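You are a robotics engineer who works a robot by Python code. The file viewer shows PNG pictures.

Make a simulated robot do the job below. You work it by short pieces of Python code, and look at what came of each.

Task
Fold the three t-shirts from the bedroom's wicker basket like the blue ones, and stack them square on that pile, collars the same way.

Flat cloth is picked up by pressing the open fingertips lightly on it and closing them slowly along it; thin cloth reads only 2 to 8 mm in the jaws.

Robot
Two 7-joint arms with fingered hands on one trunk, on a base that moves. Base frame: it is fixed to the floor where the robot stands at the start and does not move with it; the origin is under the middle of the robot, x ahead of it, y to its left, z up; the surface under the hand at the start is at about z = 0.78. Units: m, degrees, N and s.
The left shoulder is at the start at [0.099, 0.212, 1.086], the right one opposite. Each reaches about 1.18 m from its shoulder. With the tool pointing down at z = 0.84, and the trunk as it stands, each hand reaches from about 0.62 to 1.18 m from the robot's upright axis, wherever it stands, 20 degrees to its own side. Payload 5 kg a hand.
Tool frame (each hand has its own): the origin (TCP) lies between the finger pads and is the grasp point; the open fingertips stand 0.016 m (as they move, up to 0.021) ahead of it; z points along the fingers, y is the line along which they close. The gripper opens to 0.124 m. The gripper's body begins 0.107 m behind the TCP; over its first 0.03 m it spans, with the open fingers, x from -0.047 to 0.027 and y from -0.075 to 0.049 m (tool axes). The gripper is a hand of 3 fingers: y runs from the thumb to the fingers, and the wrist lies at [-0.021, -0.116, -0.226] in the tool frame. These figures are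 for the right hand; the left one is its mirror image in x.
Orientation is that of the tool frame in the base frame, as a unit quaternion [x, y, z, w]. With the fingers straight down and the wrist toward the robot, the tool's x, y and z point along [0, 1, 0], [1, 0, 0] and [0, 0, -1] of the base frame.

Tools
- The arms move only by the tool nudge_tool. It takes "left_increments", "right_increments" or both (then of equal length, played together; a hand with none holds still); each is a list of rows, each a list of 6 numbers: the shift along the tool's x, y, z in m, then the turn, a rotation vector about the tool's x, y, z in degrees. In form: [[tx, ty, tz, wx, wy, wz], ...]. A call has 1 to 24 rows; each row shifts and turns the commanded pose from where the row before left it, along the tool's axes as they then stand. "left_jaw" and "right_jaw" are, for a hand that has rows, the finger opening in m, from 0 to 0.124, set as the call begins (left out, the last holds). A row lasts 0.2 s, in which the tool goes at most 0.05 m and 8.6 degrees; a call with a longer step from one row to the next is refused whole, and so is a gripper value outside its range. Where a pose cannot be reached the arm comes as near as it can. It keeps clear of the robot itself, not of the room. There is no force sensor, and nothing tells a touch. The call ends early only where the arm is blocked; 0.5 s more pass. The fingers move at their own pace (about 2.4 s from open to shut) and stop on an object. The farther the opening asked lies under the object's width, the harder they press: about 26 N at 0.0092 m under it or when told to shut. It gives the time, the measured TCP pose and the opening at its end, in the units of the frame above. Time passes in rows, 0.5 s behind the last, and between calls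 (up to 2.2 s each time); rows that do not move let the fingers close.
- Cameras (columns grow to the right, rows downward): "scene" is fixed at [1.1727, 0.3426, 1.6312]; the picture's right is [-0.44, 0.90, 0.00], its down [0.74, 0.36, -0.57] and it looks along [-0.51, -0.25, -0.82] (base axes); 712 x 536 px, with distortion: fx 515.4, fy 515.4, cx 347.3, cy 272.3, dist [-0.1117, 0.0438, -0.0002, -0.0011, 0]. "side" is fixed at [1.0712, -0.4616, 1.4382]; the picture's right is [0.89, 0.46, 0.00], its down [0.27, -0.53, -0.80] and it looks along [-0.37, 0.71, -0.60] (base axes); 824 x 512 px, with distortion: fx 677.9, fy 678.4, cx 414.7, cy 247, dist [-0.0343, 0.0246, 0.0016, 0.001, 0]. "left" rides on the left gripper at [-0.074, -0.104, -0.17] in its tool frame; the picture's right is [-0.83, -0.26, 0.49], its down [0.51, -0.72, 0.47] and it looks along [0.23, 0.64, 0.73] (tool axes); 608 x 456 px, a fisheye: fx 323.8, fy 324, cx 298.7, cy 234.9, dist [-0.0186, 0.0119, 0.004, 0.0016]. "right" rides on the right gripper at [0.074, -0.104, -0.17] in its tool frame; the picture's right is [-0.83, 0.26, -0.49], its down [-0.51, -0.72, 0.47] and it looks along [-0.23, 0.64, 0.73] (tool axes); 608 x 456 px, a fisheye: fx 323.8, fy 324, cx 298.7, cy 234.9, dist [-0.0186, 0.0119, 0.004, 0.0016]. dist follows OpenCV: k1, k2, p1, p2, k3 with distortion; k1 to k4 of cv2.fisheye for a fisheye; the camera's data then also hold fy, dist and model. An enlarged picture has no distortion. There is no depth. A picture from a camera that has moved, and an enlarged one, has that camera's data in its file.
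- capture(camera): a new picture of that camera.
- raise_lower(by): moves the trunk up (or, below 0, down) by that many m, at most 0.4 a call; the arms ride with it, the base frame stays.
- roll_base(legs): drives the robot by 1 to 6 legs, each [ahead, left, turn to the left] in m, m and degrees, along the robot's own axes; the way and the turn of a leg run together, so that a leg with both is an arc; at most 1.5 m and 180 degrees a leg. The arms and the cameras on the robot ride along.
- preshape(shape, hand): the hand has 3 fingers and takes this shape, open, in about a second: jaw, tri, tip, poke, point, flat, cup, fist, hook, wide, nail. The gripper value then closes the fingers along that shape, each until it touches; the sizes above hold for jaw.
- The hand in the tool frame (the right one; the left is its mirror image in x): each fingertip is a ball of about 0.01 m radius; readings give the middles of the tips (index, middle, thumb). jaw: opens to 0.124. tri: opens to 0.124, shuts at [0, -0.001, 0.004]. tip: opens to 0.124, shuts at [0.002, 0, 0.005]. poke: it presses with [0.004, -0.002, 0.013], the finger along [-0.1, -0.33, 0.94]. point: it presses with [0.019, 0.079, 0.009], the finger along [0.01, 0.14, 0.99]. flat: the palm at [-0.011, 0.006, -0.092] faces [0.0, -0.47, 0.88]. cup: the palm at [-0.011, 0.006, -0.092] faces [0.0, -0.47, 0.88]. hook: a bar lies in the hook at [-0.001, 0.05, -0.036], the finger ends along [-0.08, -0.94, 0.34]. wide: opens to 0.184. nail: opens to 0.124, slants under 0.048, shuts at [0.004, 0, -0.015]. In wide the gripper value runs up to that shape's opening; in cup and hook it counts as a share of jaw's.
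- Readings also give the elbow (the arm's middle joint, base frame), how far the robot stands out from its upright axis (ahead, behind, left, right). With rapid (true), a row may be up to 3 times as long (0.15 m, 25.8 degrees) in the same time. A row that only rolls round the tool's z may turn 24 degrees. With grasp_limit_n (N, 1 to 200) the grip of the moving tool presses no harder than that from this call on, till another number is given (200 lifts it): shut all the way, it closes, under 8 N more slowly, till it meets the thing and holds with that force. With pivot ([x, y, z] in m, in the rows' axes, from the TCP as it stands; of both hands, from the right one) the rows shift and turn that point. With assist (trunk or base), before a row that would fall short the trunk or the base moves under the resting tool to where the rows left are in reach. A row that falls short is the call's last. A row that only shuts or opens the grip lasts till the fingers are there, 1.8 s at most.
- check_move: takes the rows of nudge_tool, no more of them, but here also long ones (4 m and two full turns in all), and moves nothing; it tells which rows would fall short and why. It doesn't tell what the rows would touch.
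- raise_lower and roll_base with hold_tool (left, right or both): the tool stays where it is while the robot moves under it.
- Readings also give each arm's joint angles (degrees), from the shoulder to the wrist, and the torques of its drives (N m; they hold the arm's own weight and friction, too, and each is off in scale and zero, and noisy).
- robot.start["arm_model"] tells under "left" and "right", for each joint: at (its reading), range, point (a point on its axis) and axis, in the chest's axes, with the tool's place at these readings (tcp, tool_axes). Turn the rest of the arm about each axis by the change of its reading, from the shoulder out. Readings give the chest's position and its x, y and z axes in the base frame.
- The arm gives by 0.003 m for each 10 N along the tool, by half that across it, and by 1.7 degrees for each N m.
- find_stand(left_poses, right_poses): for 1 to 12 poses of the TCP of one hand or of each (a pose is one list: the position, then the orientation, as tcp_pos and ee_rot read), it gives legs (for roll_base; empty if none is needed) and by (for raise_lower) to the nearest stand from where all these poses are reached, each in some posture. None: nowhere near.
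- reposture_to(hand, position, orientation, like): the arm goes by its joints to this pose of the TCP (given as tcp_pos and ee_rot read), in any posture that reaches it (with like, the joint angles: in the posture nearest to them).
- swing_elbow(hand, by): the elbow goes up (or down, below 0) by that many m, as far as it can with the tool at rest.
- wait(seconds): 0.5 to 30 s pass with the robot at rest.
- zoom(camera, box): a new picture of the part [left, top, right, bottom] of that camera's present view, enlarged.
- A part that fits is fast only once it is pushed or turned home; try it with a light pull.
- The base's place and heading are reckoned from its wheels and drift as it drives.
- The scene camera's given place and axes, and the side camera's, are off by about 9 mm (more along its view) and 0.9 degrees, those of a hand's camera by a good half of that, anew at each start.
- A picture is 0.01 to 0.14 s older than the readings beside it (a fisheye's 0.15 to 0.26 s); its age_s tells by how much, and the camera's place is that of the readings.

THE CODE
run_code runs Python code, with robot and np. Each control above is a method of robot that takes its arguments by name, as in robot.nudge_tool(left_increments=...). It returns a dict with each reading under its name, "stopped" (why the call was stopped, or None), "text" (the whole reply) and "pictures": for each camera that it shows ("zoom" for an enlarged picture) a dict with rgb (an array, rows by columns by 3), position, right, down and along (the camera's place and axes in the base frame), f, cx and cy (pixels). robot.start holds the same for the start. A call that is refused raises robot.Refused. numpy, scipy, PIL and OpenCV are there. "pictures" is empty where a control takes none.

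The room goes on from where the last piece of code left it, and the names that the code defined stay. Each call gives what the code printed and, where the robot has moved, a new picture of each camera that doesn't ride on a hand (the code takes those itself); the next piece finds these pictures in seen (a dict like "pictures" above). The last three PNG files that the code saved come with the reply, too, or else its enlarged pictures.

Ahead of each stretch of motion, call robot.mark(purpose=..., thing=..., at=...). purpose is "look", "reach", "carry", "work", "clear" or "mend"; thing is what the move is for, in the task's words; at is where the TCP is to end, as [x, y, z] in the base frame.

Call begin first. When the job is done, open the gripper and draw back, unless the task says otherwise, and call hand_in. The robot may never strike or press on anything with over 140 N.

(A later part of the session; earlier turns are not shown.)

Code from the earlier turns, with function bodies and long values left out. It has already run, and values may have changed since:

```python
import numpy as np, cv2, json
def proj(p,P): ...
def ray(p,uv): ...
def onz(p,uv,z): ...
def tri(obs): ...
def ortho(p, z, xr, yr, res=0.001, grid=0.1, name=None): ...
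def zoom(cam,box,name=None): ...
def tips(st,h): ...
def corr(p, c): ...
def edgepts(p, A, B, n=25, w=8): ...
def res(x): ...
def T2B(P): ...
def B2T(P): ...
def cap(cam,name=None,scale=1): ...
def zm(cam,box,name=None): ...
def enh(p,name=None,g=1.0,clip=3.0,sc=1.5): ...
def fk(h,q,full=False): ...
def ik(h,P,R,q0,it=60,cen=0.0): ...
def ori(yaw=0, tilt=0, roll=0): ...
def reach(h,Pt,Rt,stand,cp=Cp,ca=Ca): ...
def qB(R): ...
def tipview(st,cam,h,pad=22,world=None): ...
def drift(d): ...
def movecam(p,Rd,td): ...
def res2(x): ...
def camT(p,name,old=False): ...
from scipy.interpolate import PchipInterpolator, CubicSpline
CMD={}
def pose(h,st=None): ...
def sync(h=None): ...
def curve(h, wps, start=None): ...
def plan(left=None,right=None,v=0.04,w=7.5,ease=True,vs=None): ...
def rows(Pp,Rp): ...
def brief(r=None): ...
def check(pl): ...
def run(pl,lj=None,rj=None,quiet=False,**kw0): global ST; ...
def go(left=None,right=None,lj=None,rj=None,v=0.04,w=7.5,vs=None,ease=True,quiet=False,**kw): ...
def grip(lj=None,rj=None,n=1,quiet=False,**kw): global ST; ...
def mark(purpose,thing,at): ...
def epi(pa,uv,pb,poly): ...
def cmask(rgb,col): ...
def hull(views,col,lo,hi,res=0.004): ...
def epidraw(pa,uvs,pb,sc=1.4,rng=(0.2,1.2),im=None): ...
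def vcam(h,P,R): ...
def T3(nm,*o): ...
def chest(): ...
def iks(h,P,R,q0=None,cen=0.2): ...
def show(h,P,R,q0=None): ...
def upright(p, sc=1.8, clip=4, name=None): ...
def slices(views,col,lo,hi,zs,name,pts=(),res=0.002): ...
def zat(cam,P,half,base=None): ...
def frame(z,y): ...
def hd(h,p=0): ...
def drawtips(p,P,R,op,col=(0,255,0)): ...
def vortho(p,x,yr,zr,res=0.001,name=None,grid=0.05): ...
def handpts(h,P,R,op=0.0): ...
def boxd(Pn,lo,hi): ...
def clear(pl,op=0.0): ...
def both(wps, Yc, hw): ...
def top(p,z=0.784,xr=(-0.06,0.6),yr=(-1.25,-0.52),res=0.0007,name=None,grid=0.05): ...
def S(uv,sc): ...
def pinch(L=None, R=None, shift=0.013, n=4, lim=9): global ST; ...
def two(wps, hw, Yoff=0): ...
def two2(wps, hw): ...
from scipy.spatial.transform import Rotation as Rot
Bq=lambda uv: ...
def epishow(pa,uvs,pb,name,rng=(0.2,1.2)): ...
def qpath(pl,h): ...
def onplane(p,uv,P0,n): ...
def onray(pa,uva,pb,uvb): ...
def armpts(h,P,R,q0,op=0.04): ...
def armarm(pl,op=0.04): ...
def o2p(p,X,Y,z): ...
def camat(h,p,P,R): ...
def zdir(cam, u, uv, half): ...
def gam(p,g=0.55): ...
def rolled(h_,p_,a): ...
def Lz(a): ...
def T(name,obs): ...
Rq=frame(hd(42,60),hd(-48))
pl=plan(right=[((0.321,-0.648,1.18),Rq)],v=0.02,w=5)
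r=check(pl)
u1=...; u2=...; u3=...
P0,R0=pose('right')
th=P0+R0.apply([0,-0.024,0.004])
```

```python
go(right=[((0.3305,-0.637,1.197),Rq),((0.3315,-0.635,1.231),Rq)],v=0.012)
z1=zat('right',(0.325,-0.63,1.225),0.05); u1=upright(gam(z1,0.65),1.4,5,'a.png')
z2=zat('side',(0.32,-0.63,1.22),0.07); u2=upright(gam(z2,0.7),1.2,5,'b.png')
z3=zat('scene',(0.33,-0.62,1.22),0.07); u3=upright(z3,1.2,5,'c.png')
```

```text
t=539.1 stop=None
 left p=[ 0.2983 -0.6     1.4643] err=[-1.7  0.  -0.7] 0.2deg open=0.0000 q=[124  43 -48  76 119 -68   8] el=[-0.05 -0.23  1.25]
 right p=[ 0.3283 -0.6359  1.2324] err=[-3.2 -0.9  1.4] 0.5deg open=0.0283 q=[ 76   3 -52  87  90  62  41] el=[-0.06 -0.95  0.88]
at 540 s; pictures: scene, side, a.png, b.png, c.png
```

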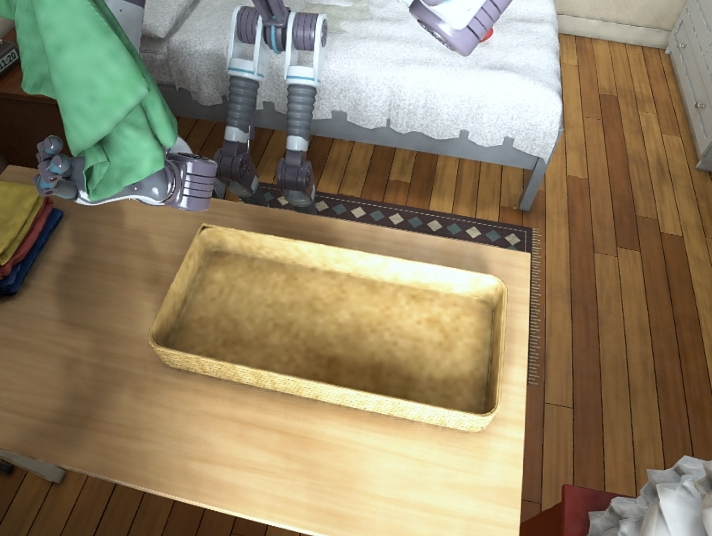

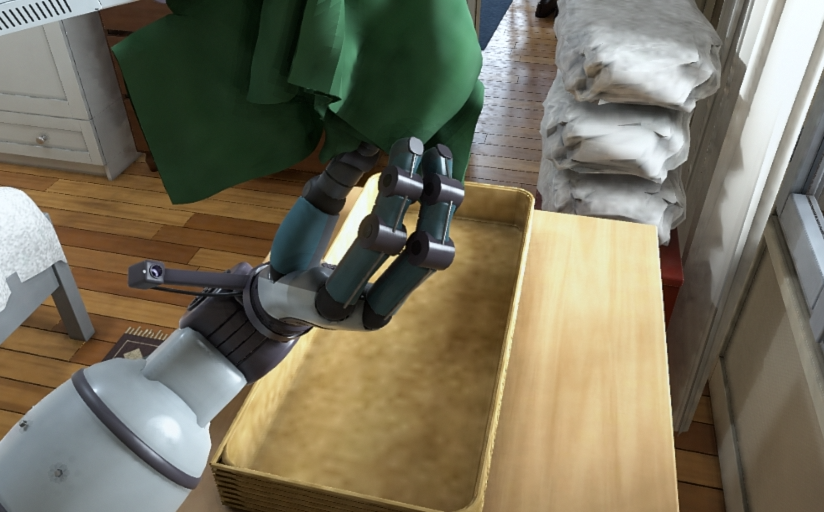

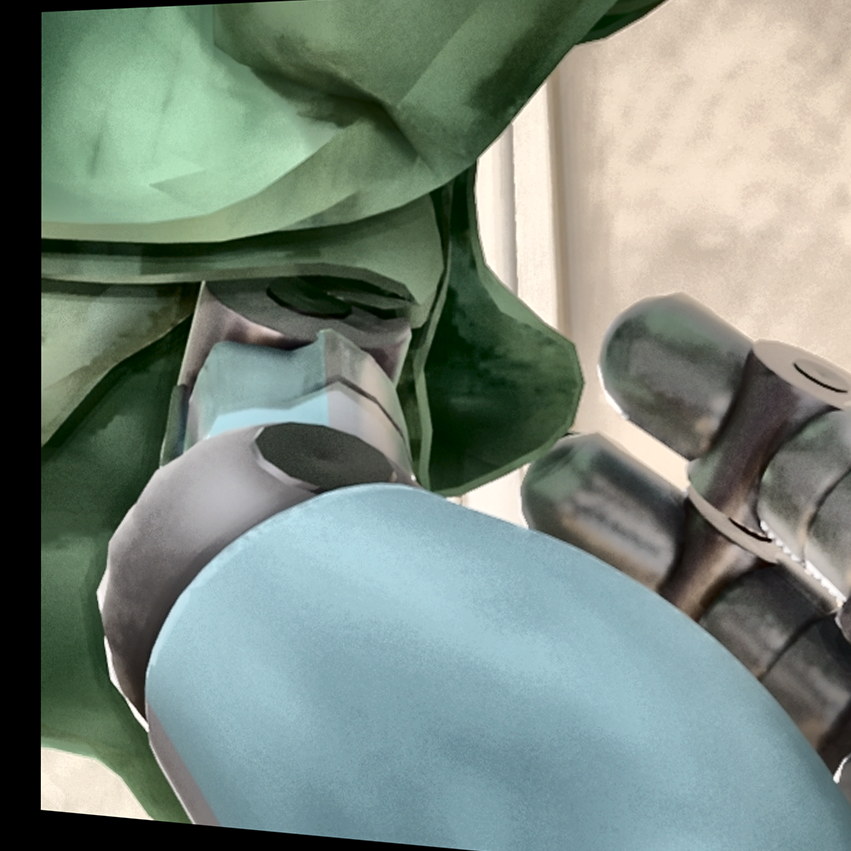

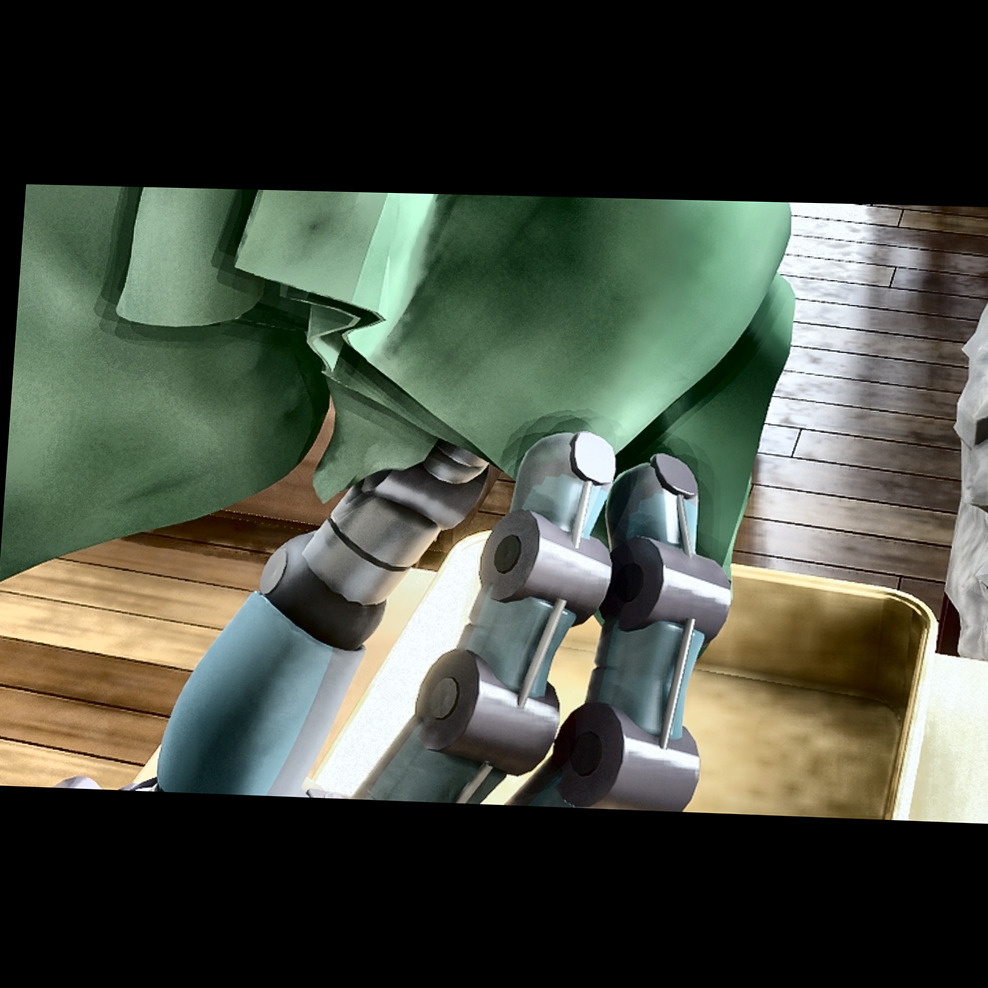

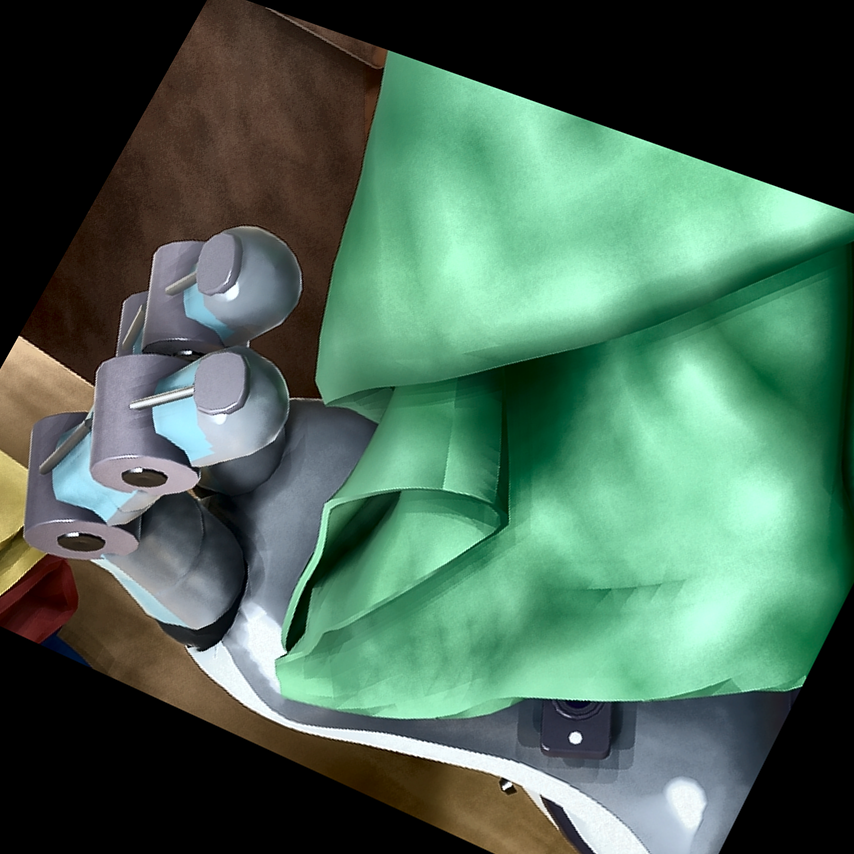

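```python
P,Ro=CMD['right']; d=np.array([0.003,-0.001,0.0055])
ST=robot.nudge_tool(right_increments=[list(Ro.inv().apply(d/2))+[0,0,0]]*2+[[0]*6]*3,right_jaw=0.0,grasp_limit_n=11); CMD['right']=(P+d,Ro); brief()
z1=zat('right',(0.325,-0.63,1.225),0.05); u1=upright(gam(z1,0.65),1.4,5,'a.png')
z2=zat('side',(0.32,-0.63,1.22),0.07); u2=upright(gam(z2,0.7),1.2,5,'b.png')
z3=zat('scene',(0.33,-0.62,1.22),0.07); u3=upright(z3,1.2,5,'c.png')
```

```text
t=541.2 stop=None
 left p=[ 0.2983 -0.6     1.4643] err=[-1.7  0.  -0.7] 0.2deg open=0.0000 q=[124  43 -48  76 119 -68   8] el=[-0.05 -0.23  1.25]
 right p=[ 0.3312 -0.6371  1.2384] err=[-3.3 -1.1  1.9] 0.4deg open=0.0001 q=[ 76   3 -52  87  91  61  40] el=[-0.06 -0.96  0.88]
at 542 s; pictures: scene, side, a.png, b.png, c.png
```

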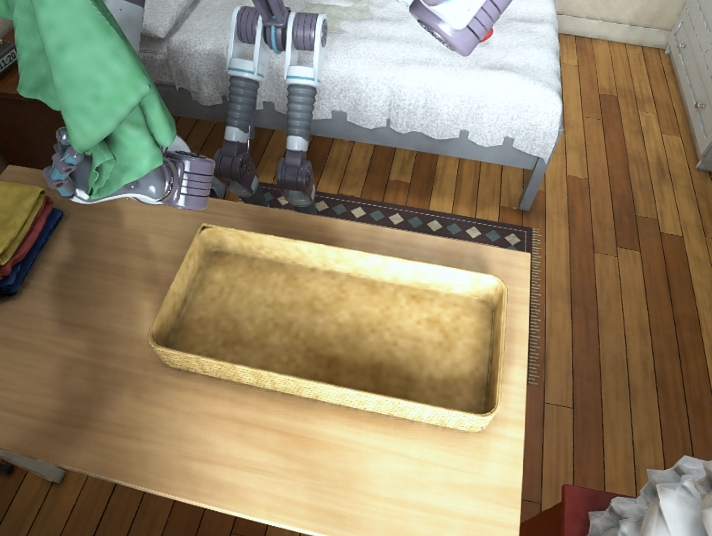

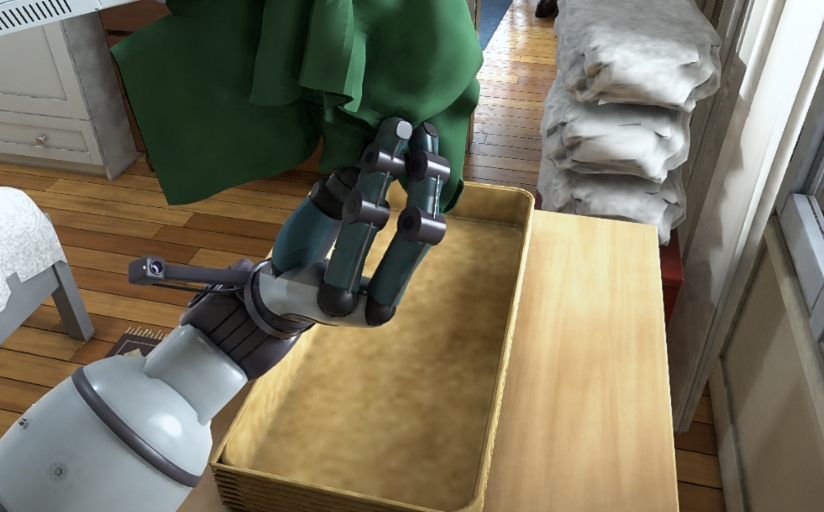

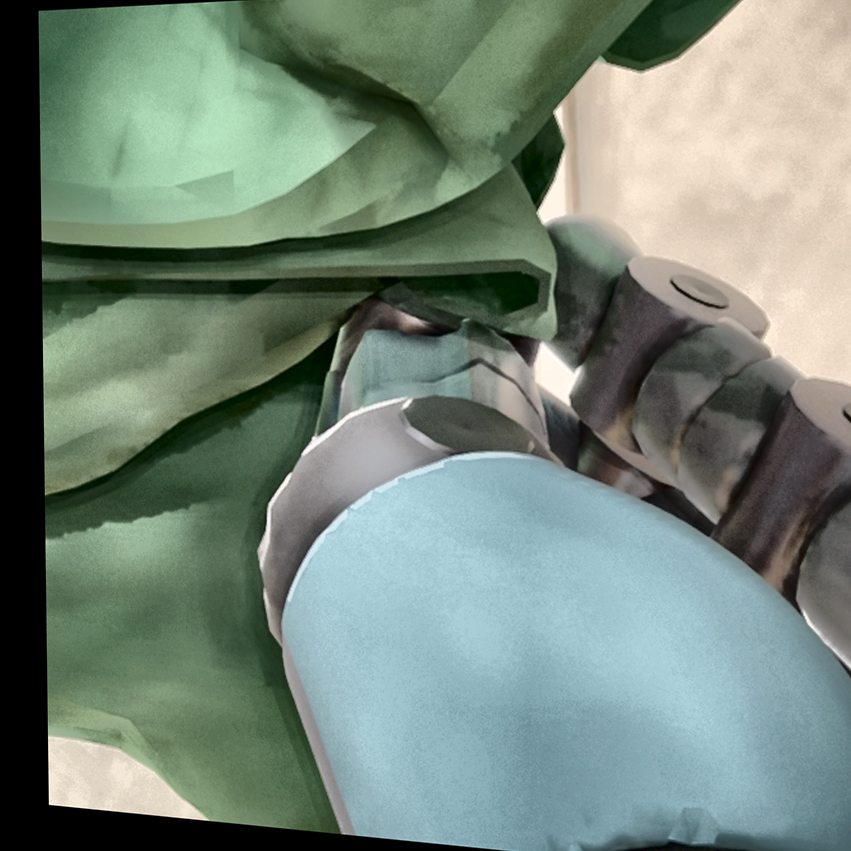

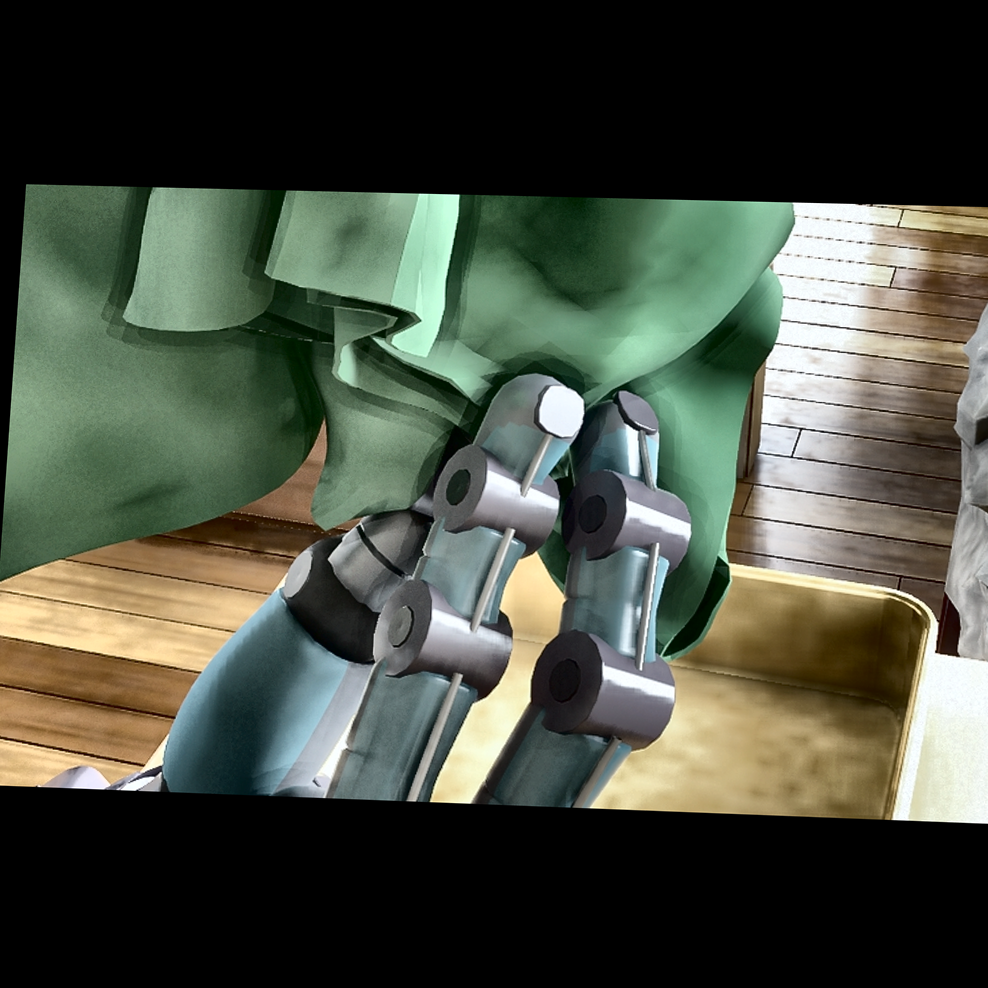

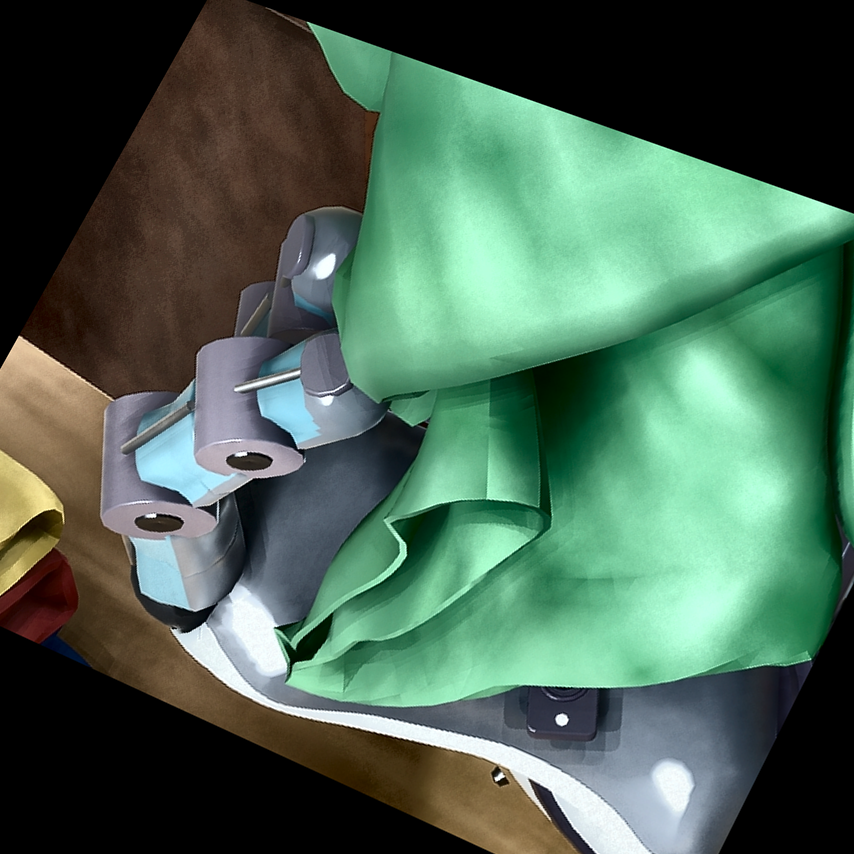

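```python
for hh in (66,72,78):
    WR=[((0.335,-0.705,1.268),frame(hd(hh-12,46),hd(hh-102))),((0.315,-0.765,1.335),frame(hd(hh,22),hd(hh-90))),((0.31,-0.765,1.42),frame(hd(hh-8,-8),hd(hh-98))),((0.33,-0.72,1.485),ori(-55,0,62))]
    WL=[((0.30,-0.59,1.46),Lz(-38)),((0.30,-0.57,1.44),Lz(-30)),((0.295,-0.555,1.40),Lz(-20)),((0.29,-0.55,1.35),Lz(-10))]
    pl=plan(left=WL,right=WR,v=0.035,w=7)
    print(hh,len(pl['left'][0]),np.linalg.norm(pl['left'][0]-pl['right'][0],axis=1).round(3)); r=check(pl); qpath(pl,'right')
clear(pl); armarm(pl,0)
```

```text
66 18 [0.234 0.232 0.229 0.227 0.226 0.226 0.226 0.224 0.216 0.21  0.208 0.209
 0.213 0.215 0.215 0.217 0.219 0.221]
check: right hand would fall short: row 9, 10, 11, 12, 13, 14, 15, 16, 17 (row 9: joint 1, 5 at its end (1 is at the shoulder); short by 0.004 m and 2.0 degrees; another posture of the arm reaches the last pose; with assist the robot looks for a place from which the rows are in reach)
left fingertips at the last pose, as now bent (base frame): [[0.839, -0.06, 1.353], [0.839, -0.041, 1.337], [0.823, -0.056, 1.34]]
right fingertips at the last pose, as now bent (base frame): [[0.917, -0.204, 1.491], [0.909, -0.21, 1.47], [0.902, -0.195, 1.484]]
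[[  76    2  -52   86   90   62   41   -6  -95   89    0]
 [  75   15  -47  102  113   45   26   -7 -106   89    0]
 [  86   35  -50  114  155   39    5   -7 -121   99    0]
 [ 170   35 -140  117  164   46   60  -14 -122  149    5]
 [ 170   39 -136  109  164   27   47  -15 -124  148   94]
 [ 170   32 -137   99  164   20   49  -13 -120  150  201]]
72 20 [0.234 0.233 0.231 0.228 0.227 0.226 0.226 0.226 0.223 0.216 0.21  0.208
 0.209 0.212 0.215 0.216 0.217 0.218 0.22  0.221]
check: every row is in reach
left fingertips at the last pose, as now bent (base frame): [[0.839, -0.06, 1.353], [0.839, -0.041, 1.337], [0.823, -0.056, 1.34]]
right fingertips at the last pose, as now bent (base frame): [[0.917, -0.203, 1.491], [0.909, -0.21, 1.47], [0.902, -0.195, 1.484]]
[[  76    2  -52   86   90   62   41   -6  -95   89    0]
 [  75   14  -48  100  108   46   34   -7 -105   89    0]
 [  84   32  -51  110  143   34   17   -7 -119   97    0]
 [ 130   50  -95  114  164   34   30   -9 -131  126    0]
 [ 170   40 -135  111  164   26   50  -16 -125  148   40]
 [ 170   37 -135  104  164   21   47  -15 -123  149  137]
 [ 170   29 -138   92  164   13   52  -12 -117  152  227]]
78 21 [0.234 0.234 0.232 0.23  0.228 0.226 0.225 0.226 0.225 0.219 0.213 0.209
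 0.208 0.211 0.214 0.216 0.217 0.219 0.219 0.22  0.221]
check: every row is in reach
left fingertips at the last pose, as now bent (base frame): [[0.839, -0.06, 1.353], [0.839, -0.041, 1.337], [0.823, -0.056, 1.34]]
right fingertips at the last pose, as now bent (base frame): [[0.917, -0.204, 1.491], [0.909, -0.21, 1.47], [0.901, -0.195, 1.484]]
[[  76    2  -52   86   90   62   41   -6  -95   89    0]
 [  76   14  -50   98  105   46   38   -7 -105   89    0]
 [  83   31  -51  107  134   30   28   -7 -118   96    0]
 [ 111   49  -73  111  164   22   21   -9 -130  116    0]
 [ 170   42 -133  111  164   22   50  -16 -126  147    7]
 [ 170   39 -133  104  164   16   47  -15 -124  148  103]
 [ 170   31 -136   95  164   15   50  -13 -119  151  203]]
left clear: basket 0.481@20 table 0.552 pile 0.623 arm 0.360 ikerr 0.000 end q [118  62 -58 106  84 -45  49]
right clear: basket 0.114@0 table 0.190 pile 0.224 arm 0.051 ikerr 0.240 end q [ 170   26 -138   87  164    8   55]
hand-hand 0.157@20
arm-arm [0.197 0.197 0.196 0.193 0.191 0.19  0.191 0.193 0.191 0.184 0.176 0.17
 0.168 0.17  0.172 0.173 0.174 0.175 0.174 0.17  0.157]
at 542 s; pictures: scene, side
```

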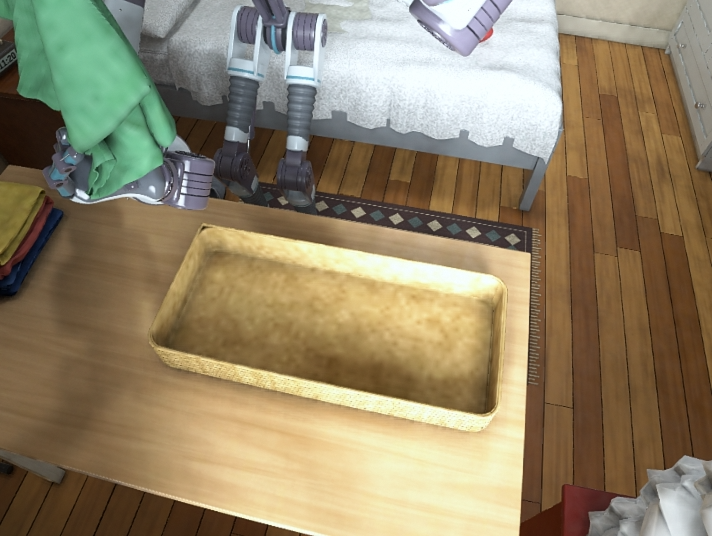

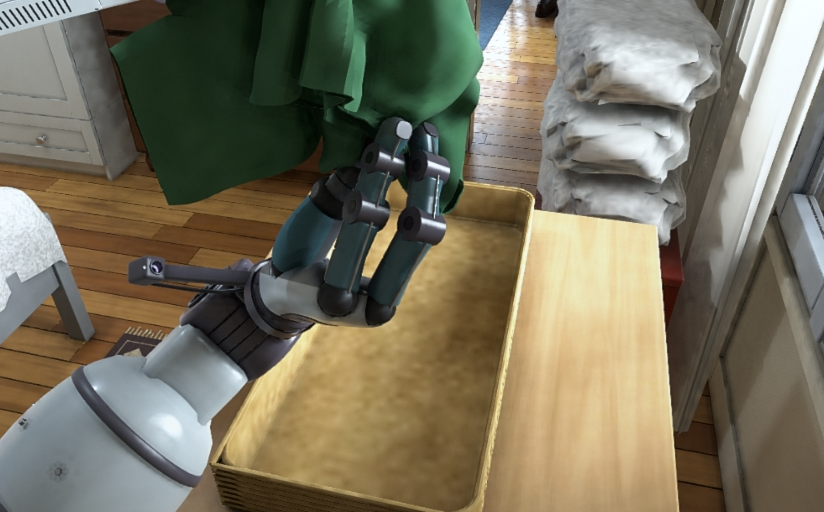

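```python
brief()
print(CMD)
```

```text
t=541.2 stop=None
 left p=[ 0.2983 -0.6     1.4643] err=[-1.7  0.  -0.7] 0.2deg open=0.0000 q=[124  43 -48  76 119 -68   8] el=[-0.05 -0.23  1.25]
 right p=[ 0.3312 -0.6371  1.2384] err=[-3.3 -1.1  1.9] 0.4deg open=0.0001 q=[ 76   3 -52  87  91  61  40] el=[-0.06 -0.96  0.88]
{'left': (array([ 0.3  , -0.6  ,  1.465]), Rotation.from_matrix(array([[ 0.68699871,  0.72205635, -0.08165416],
                            [ 0.44614218, -0.50781795, -0.73693832],
                            [-0.57357644,  0.46984631, -0.67101007]]))), 'right': (array([ 0.3345, -0.636 ,  1.2365]), Rotation.from_matrix(array([[-6.43582298e-01,  6.69130606e-01,  3.71572413e-01],
                            [-5.79484104e-01, -7.43144825e-01,  3.34565303e-01],
                            [ 5.00000000e-01,  2.77555756e-17,  8.66025404e-01]])))}
at 542 s; pictures: none, as the robot has not moved
```

```python
a=cap('scene'); b=cap('side')
from PIL import Image
Image.fromarray(a['rgb']).save('a.png'); Image.fromarray(b['rgb']).save('b.png')
```

```text
at 542 s; pictures: a.png, b.png
```

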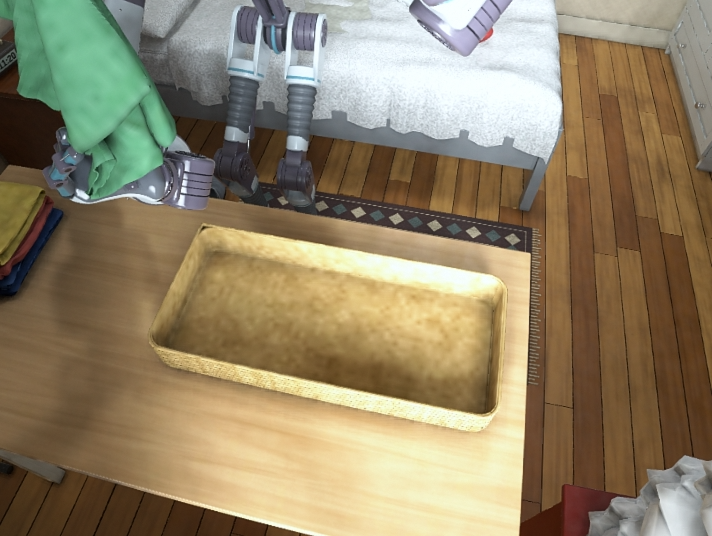

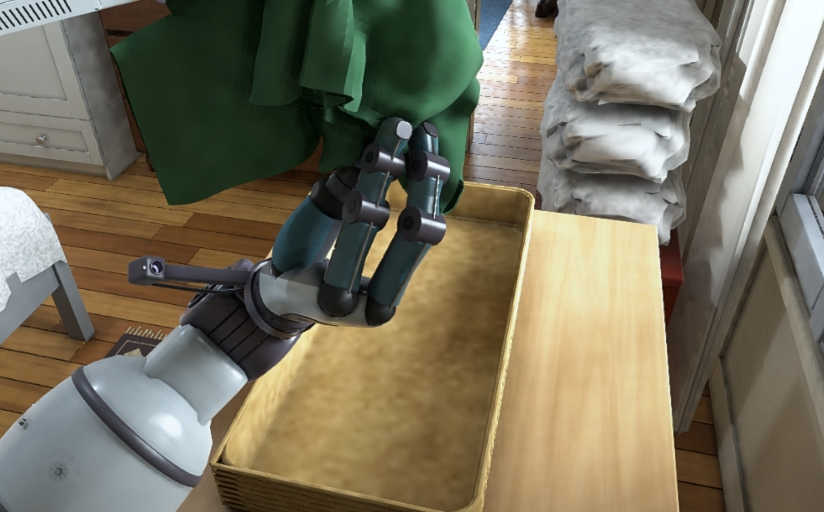

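```python
from scipy.optimize import least_squares
cp,ca=chest()
def FK(h,q):
    P,R=fk(h,q); return ca@P+cp, Rot.from_matrix(ca@R)
def hp(v): return int(round(np.degrees(np.arctan2(v[1],v[0])))), int(round(np.degrees(np.arcsin(v[2]))))
q0=np.array(ST['right_joint angles'],float)
print(q0, FK('right',q0)[0], CMD['right'][0], np.degrees((FK('right',q0)[1].inv()*CMD['right'][1]).magnitude()))
qt=show('right',(0.34,-0.72,1.485),ori(-60,0,62),np.array([135,16,-65,90,35,-108,138.]))
Pw=np.array([CMD['right'][0],(0.345,-0.705,1.275),(0.34,-0.755,1.345),(0.335,-0.755,1.425),(0.34,-0.72,1.485)])
sw=np.r_[0,np.cumsum(np.linalg.norm(np.diff(Pw,axis=0),axis=1))]; sw/=sw[-1]
pf=PchipInterpolator(sw,Pw)
WP=[]
for s in np.linspace(0,1,11):
    qn=q0+(qt-q0)*s
    def f(x):
        q=qn.copy(); q[:4]=x
        return np.r_[(FK('right',q)[0]-pf(s))*1000,(x-qn[:4])*0.05]
    x=least_squares(f,qn[:4]).x; q=qn.copy(); q[:4]=x
    P,R=FK('right',q); WP.append((P,R))
    print(round(s,1),P.round(3),'z',hp(R.apply([0,0,1])),'y',hp(R.apply([0,1,0])),q.round().astype(int))
```

```text
[ 76.1   2.7 -51.5  87.3  90.8  61.4  40.3] [ 0.33115523 -0.63747424  1.23866343] [ 0.3345 -0.636   1.2365] 0.3761065780159222
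right [ 0.34 -0.72  1.48] e=0.0002 [ 134   19  -60   94   35 -105  133] el [ 0.02 -1.09  1.33] wr [ 0.1  -0.72  1.57]
0.0 [ 0.334 -0.636  1.236] z (42, 59) y (-48, 0) [ 76   3 -52  87  91  61  40]
0.1 [ 0.341 -0.666  1.249] z (67, 53) y (-38, 11) [ 76  11 -49  90  85  45  50]
0.2 [ 0.344 -0.693  1.265] z (81, 40) y (-27, 19) [ 79  20 -47  93  80  28  59]
0.3 [ 0.345 -0.716  1.285] z (86, 25) y (-16, 23) [ 83  29 -46  97  74  12  68]
0.4 [ 0.343 -0.74   1.31 ] z (86, 10) y (-9, 22) [ 90  36 -46 100  68  -5  77]
0.5 [ 0.341 -0.754  1.338] z (82, -3) y (-7, 18) [ 98  40 -48 102  63 -22  87]
0.6 [ 0.338 -0.755  1.368] z (76, -13) y (-10, 13) [106  41 -50 104  57 -38  96]
0.7 [ 0.336 -0.755  1.4  ] z (68, -20) y (-18, 10) [114  39 -52 105  52 -55 105]
0.8 [ 0.335 -0.755  1.431] z (57, -24) y (-30, 7) [122  35 -55 105  46 -71 115]
0.9 [ 0.337 -0.742  1.459] z (45, -27) y (-43, 4) [128  29 -58 102  41 -88 124]
1.0 [ 0.34  -0.72   1.485] z (30, -28) y (-60, 0) [ 134   19  -60   94   35 -105  133]
at 542 s; pictures: none, as the robot has not moved
```

```python
Lp=np.array([CMD['left'][0],(0.30,-0.594,1.458),(0.298,-0.578,1.435),(0.295,-0.562,1.395),(0.29,-0.555,1.35)])
La=[-42,-38,-30,-20,-10]
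ss=np.linspace(0,1,5); lf=PchipInterpolator(ss,Lp); af=PchipInterpolator(ss,La)
Lw=[(lf(s),Lz(float(af(s)))) for s in np.linspace(0,1,11)[1:]]
Rw=[(P,R) for P,R in WP[1:]]
Rw[-1]=(np.array([0.34,-0.72,1.485]),ori(-60,0,62))
print([round(float(np.linalg.norm(a[0]-b[0])),3) for a,b in zip(Lw,Rw)])
pl=plan(left=Lw,right=Rw,v=0.028,w=7)
print(len(pl['left'][0]))
r=check(pl); clear(pl); armarm(pl,0.0); qpath(pl,'right'); qpath(pl,'left')
```

```text
[0.229, 0.222, 0.216, 0.211, 0.206, 0.196, 0.195, 0.204, 0.211, 0.219]
24
check: every row is in reach
left fingertips at the last pose, as now bent (base frame): [[0.84, -0.065, 1.353], [0.84, -0.046, 1.337], [0.824, -0.061, 1.341]]
right fingertips at the last pose, as now bent (base frame): [[0.927, -0.202, 1.491], [0.918, -0.207, 1.47], [0.913, -0.192, 1.484]]
left clear: basket 0.481@23 table 0.552 pile 0.619 arm 0.360 ikerr 0.000 end q [119  62 -58 106  84 -45  50]
right clear: basket 0.112@1 table 0.190 pile 0.195 arm 0.052 ikerr 0.244 end q [ 170  -12 -147   36  125  -72  118]
hand-hand 0.133@23
arm-arm [0.197 0.195 0.193 0.19  0.187 0.184 0.181 0.178 0.176 0.175 0.174 0.173
 0.169 0.163 0.158 0.154 0.154 0.157 0.162 0.164 0.167 0.166 0.144 0.133]
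[[  76    2  -52   86   90   62   41   -6  -95   89    0]
 [  80   14  -55   90   90   49   49   -5 -105   92    0]
 [  87   28  -58   95   89   32   58   -4 -116   98    0]
 [  96   39  -60   99   96   12   57   -6 -124  106    0]
 [ 134   49  -98  102  138   10   35   -9 -130  128    0]
 [ 170   38 -134  103  164   12   34  -15 -123  149   23]
 [ 170   34 -136   98  164   12   40  -14 -121  150  128]
 [ 170   28 -139   91  164   13   51  -12 -116  152  221]]
[[124  42 -48  75 119 -68   8  -5 -24 125   0]
 [124  43 -48  76 118 -67   9  -5 -23 125   0]
 [123  45 -49  79 117 -65  11  -6 -22 125   0]
 [123  47 -50  82 114 -62  14  -7 -21 124   0]
 [122  50 -51  87 110 -58  19  -9 -19 123   0]
 [120  55 -53  93 104 -53  27 -12 -16 123   0]
 [119  59 -56 100  96 -48  37 -14 -15 122   0]
 [119  61 -58 105  87 -46  46 -16 -13 122   0]]
at 542 s; pictures: scene, side
```

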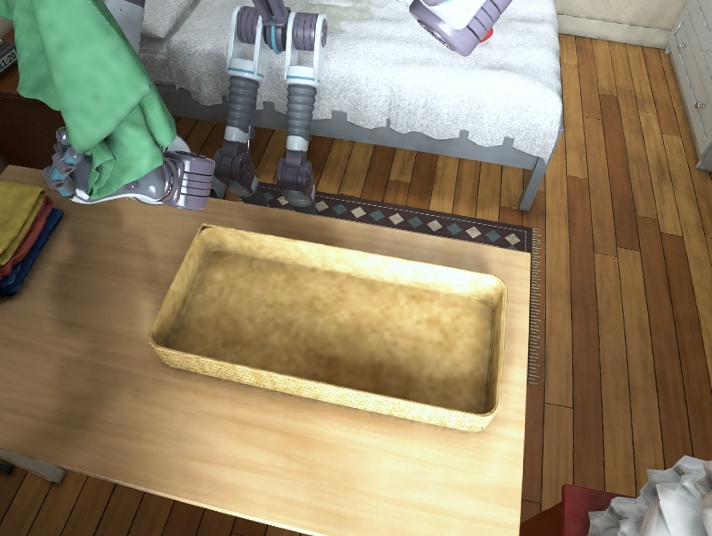

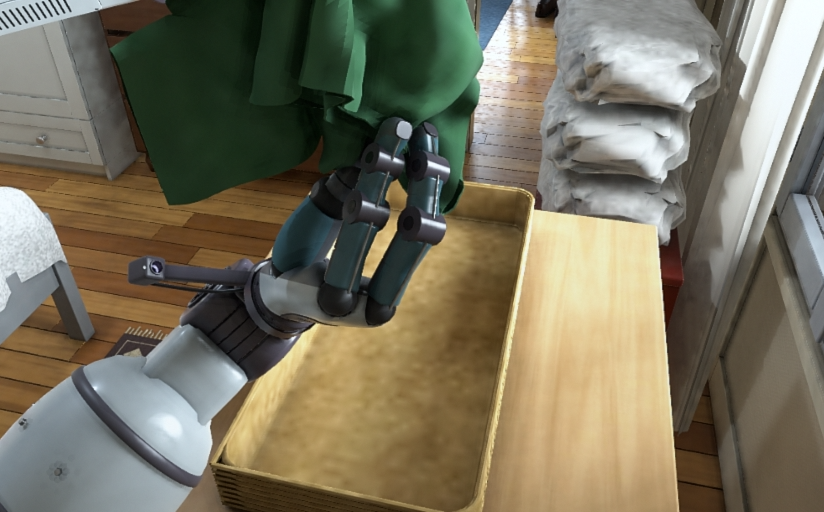

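```python
def probe(pl,dq7):
    Pp,Rp=pl['right']; idx=np.unique(np.round(np.linspace(0,len(Pp)-1,19)).astype(int))
    P=list(Pp[idx]); R=[Rp[int(i)] for i in idx]
    for k in range(1,6):
        q=qt.copy(); q[6]+=dq7*k/5; a,b=FK('right',q); P.append(a); R.append(b)
    rw=rows(np.array(P),Rot.concatenate(R))
    c=robot.check_move(right_increments=rw); print(dq7,c['text'][:300].replace('\n',' | '))
for d in (90,-170): probe(pl,d)
qm=np.array([106,41,-50,104,57,-38,96.])
for s in np.linspace(0,1,7):
    P,R=FK('right',q0+(qm-q0)*s); print(P.round(3),np.linalg.norm(P-CMD['left'][0]).round(3),hp(R.apply([0,0,1])))
```

```text
90 every row is in reach | right fingertips at the last pose, as now bent (base frame): [[0.944, -0.265, 1.523], [0.94, -0.243, 1.518], [0.937, -0.254, 1.536]]
-170 every row is in reach | right fingertips at the last pose, as now bent (base frame): [[0.918, -0.298, 1.456], [0.926, -0.296, 1.477], [0.913, -0.31, 1.468]]
[ 0.331 -0.637  1.239] 0.232 (42, 60)
[ 0.319 -0.624  1.302] 0.166 (76, 54)
[ 0.306 -0.614  1.34 ] 0.126 (91, 40)
[ 0.299 -0.615  1.356] 0.11 (96, 25)
[ 0.305 -0.635  1.359] 0.112 (94, 10)
[ 0.321 -0.682  1.358] 0.137 (87, -2)
[ 0.34  -0.757  1.363] 0.191 (76, -13)
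at 542 s; pictures: scene, side
```

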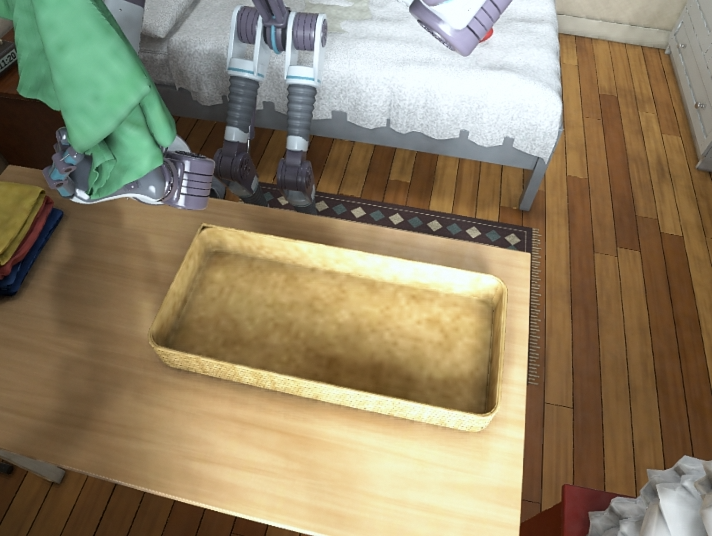

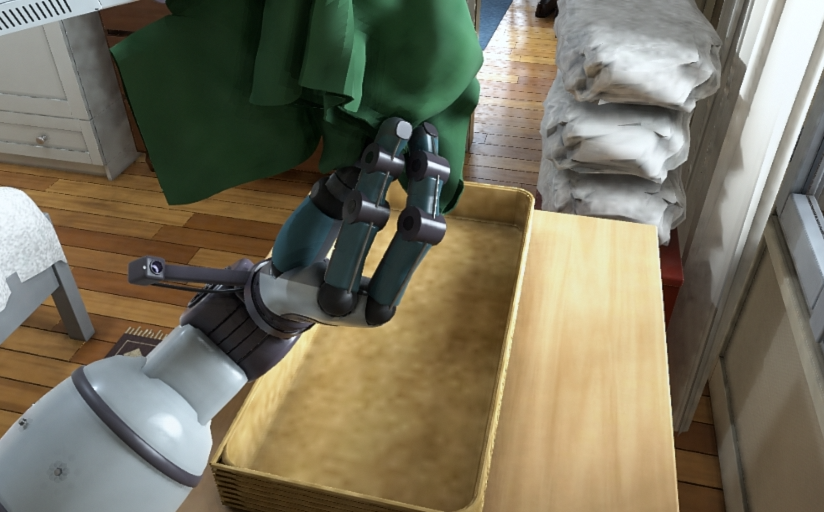

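```python
for d in (130,170,-220,-270): probe(pl,d)
```

```text
130 right hand would fall short: row 22, 23 (row 22: joint 2, 7 at its end (1 is at the shoulder); short by 0.005 m and 8.0 degrees; another posture of the arm reaches the last pose; with assist the robot looks for a place from which the rows are in reach) | right fingertips at the last pose, as now bent 
170 right hand would fall short: row 21, 22, 23 (row 21: joint 2, 7 at its end (1 is at the shoulder); short by 0.003 m and 6.0 degrees; another posture of the arm reaches the last pose; with assist the robot looks for a place from which the rows are in reach) | right fingertips at the last pose, as now b
-220 every row is in reach | right fingertips at the last pose, as now bent (base frame): [[0.934, -0.298, 1.496], [0.938, -0.28, 1.509], [0.931, -0.299, 1.514]]
-270 every row is in reach | right fingertips at the last pose, as now bent (base frame): [[0.944, -0.265, 1.523], [0.94, -0.243, 1.518], [0.937, -0.254, 1.536]]
at 542 s; pictures: scene, side
```

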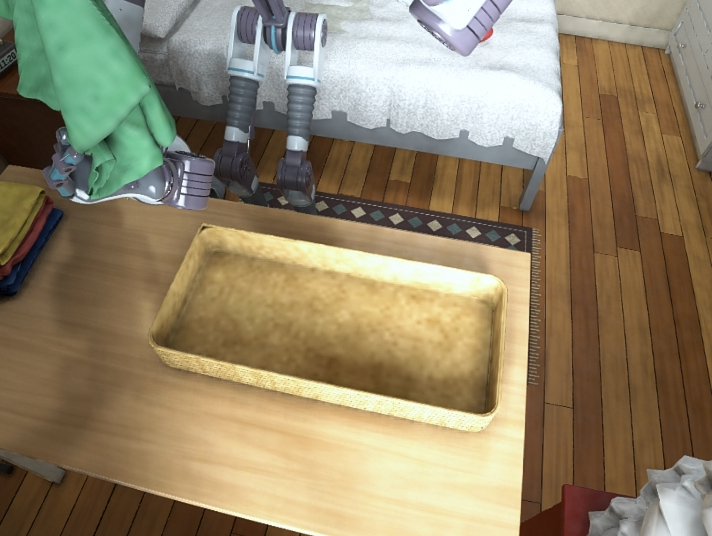

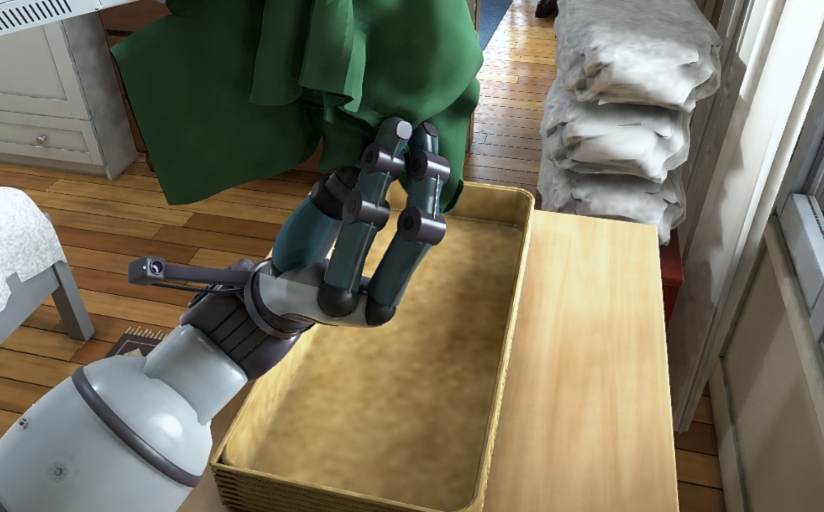

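```python
mark('work','green t-shirt: lift it by its hem corner',(0.34,-0.72,1.485))
run(pl)
a=zm('scene',[0,0,300,260]); enh(a,'a.png')
b=cap('left'); upright(b,1.5,3,'b.png')
c=cap('right'); upright(c,1.5,3,'c.png')
```

```text
t=547.4 stop=None
 left p=[ 0.2876 -0.5544  1.3494] err=[-2.4  0.6 -0.6] 0.3deg open=0.0000 q=[118  62 -58 107  83 -45  50] el=[-0.17 -0.13  1.21]
 right p=[ 0.338  -0.7193  1.4866] err=[-2.   0.7  1.6] 0.4deg open=0.0001 q=[ 128   15  -52   94   26 -109  126] el=[ 0.04 -1.06  1.29]
at 550 s; pictures: scene, side, a.png, b.png, c.png
```

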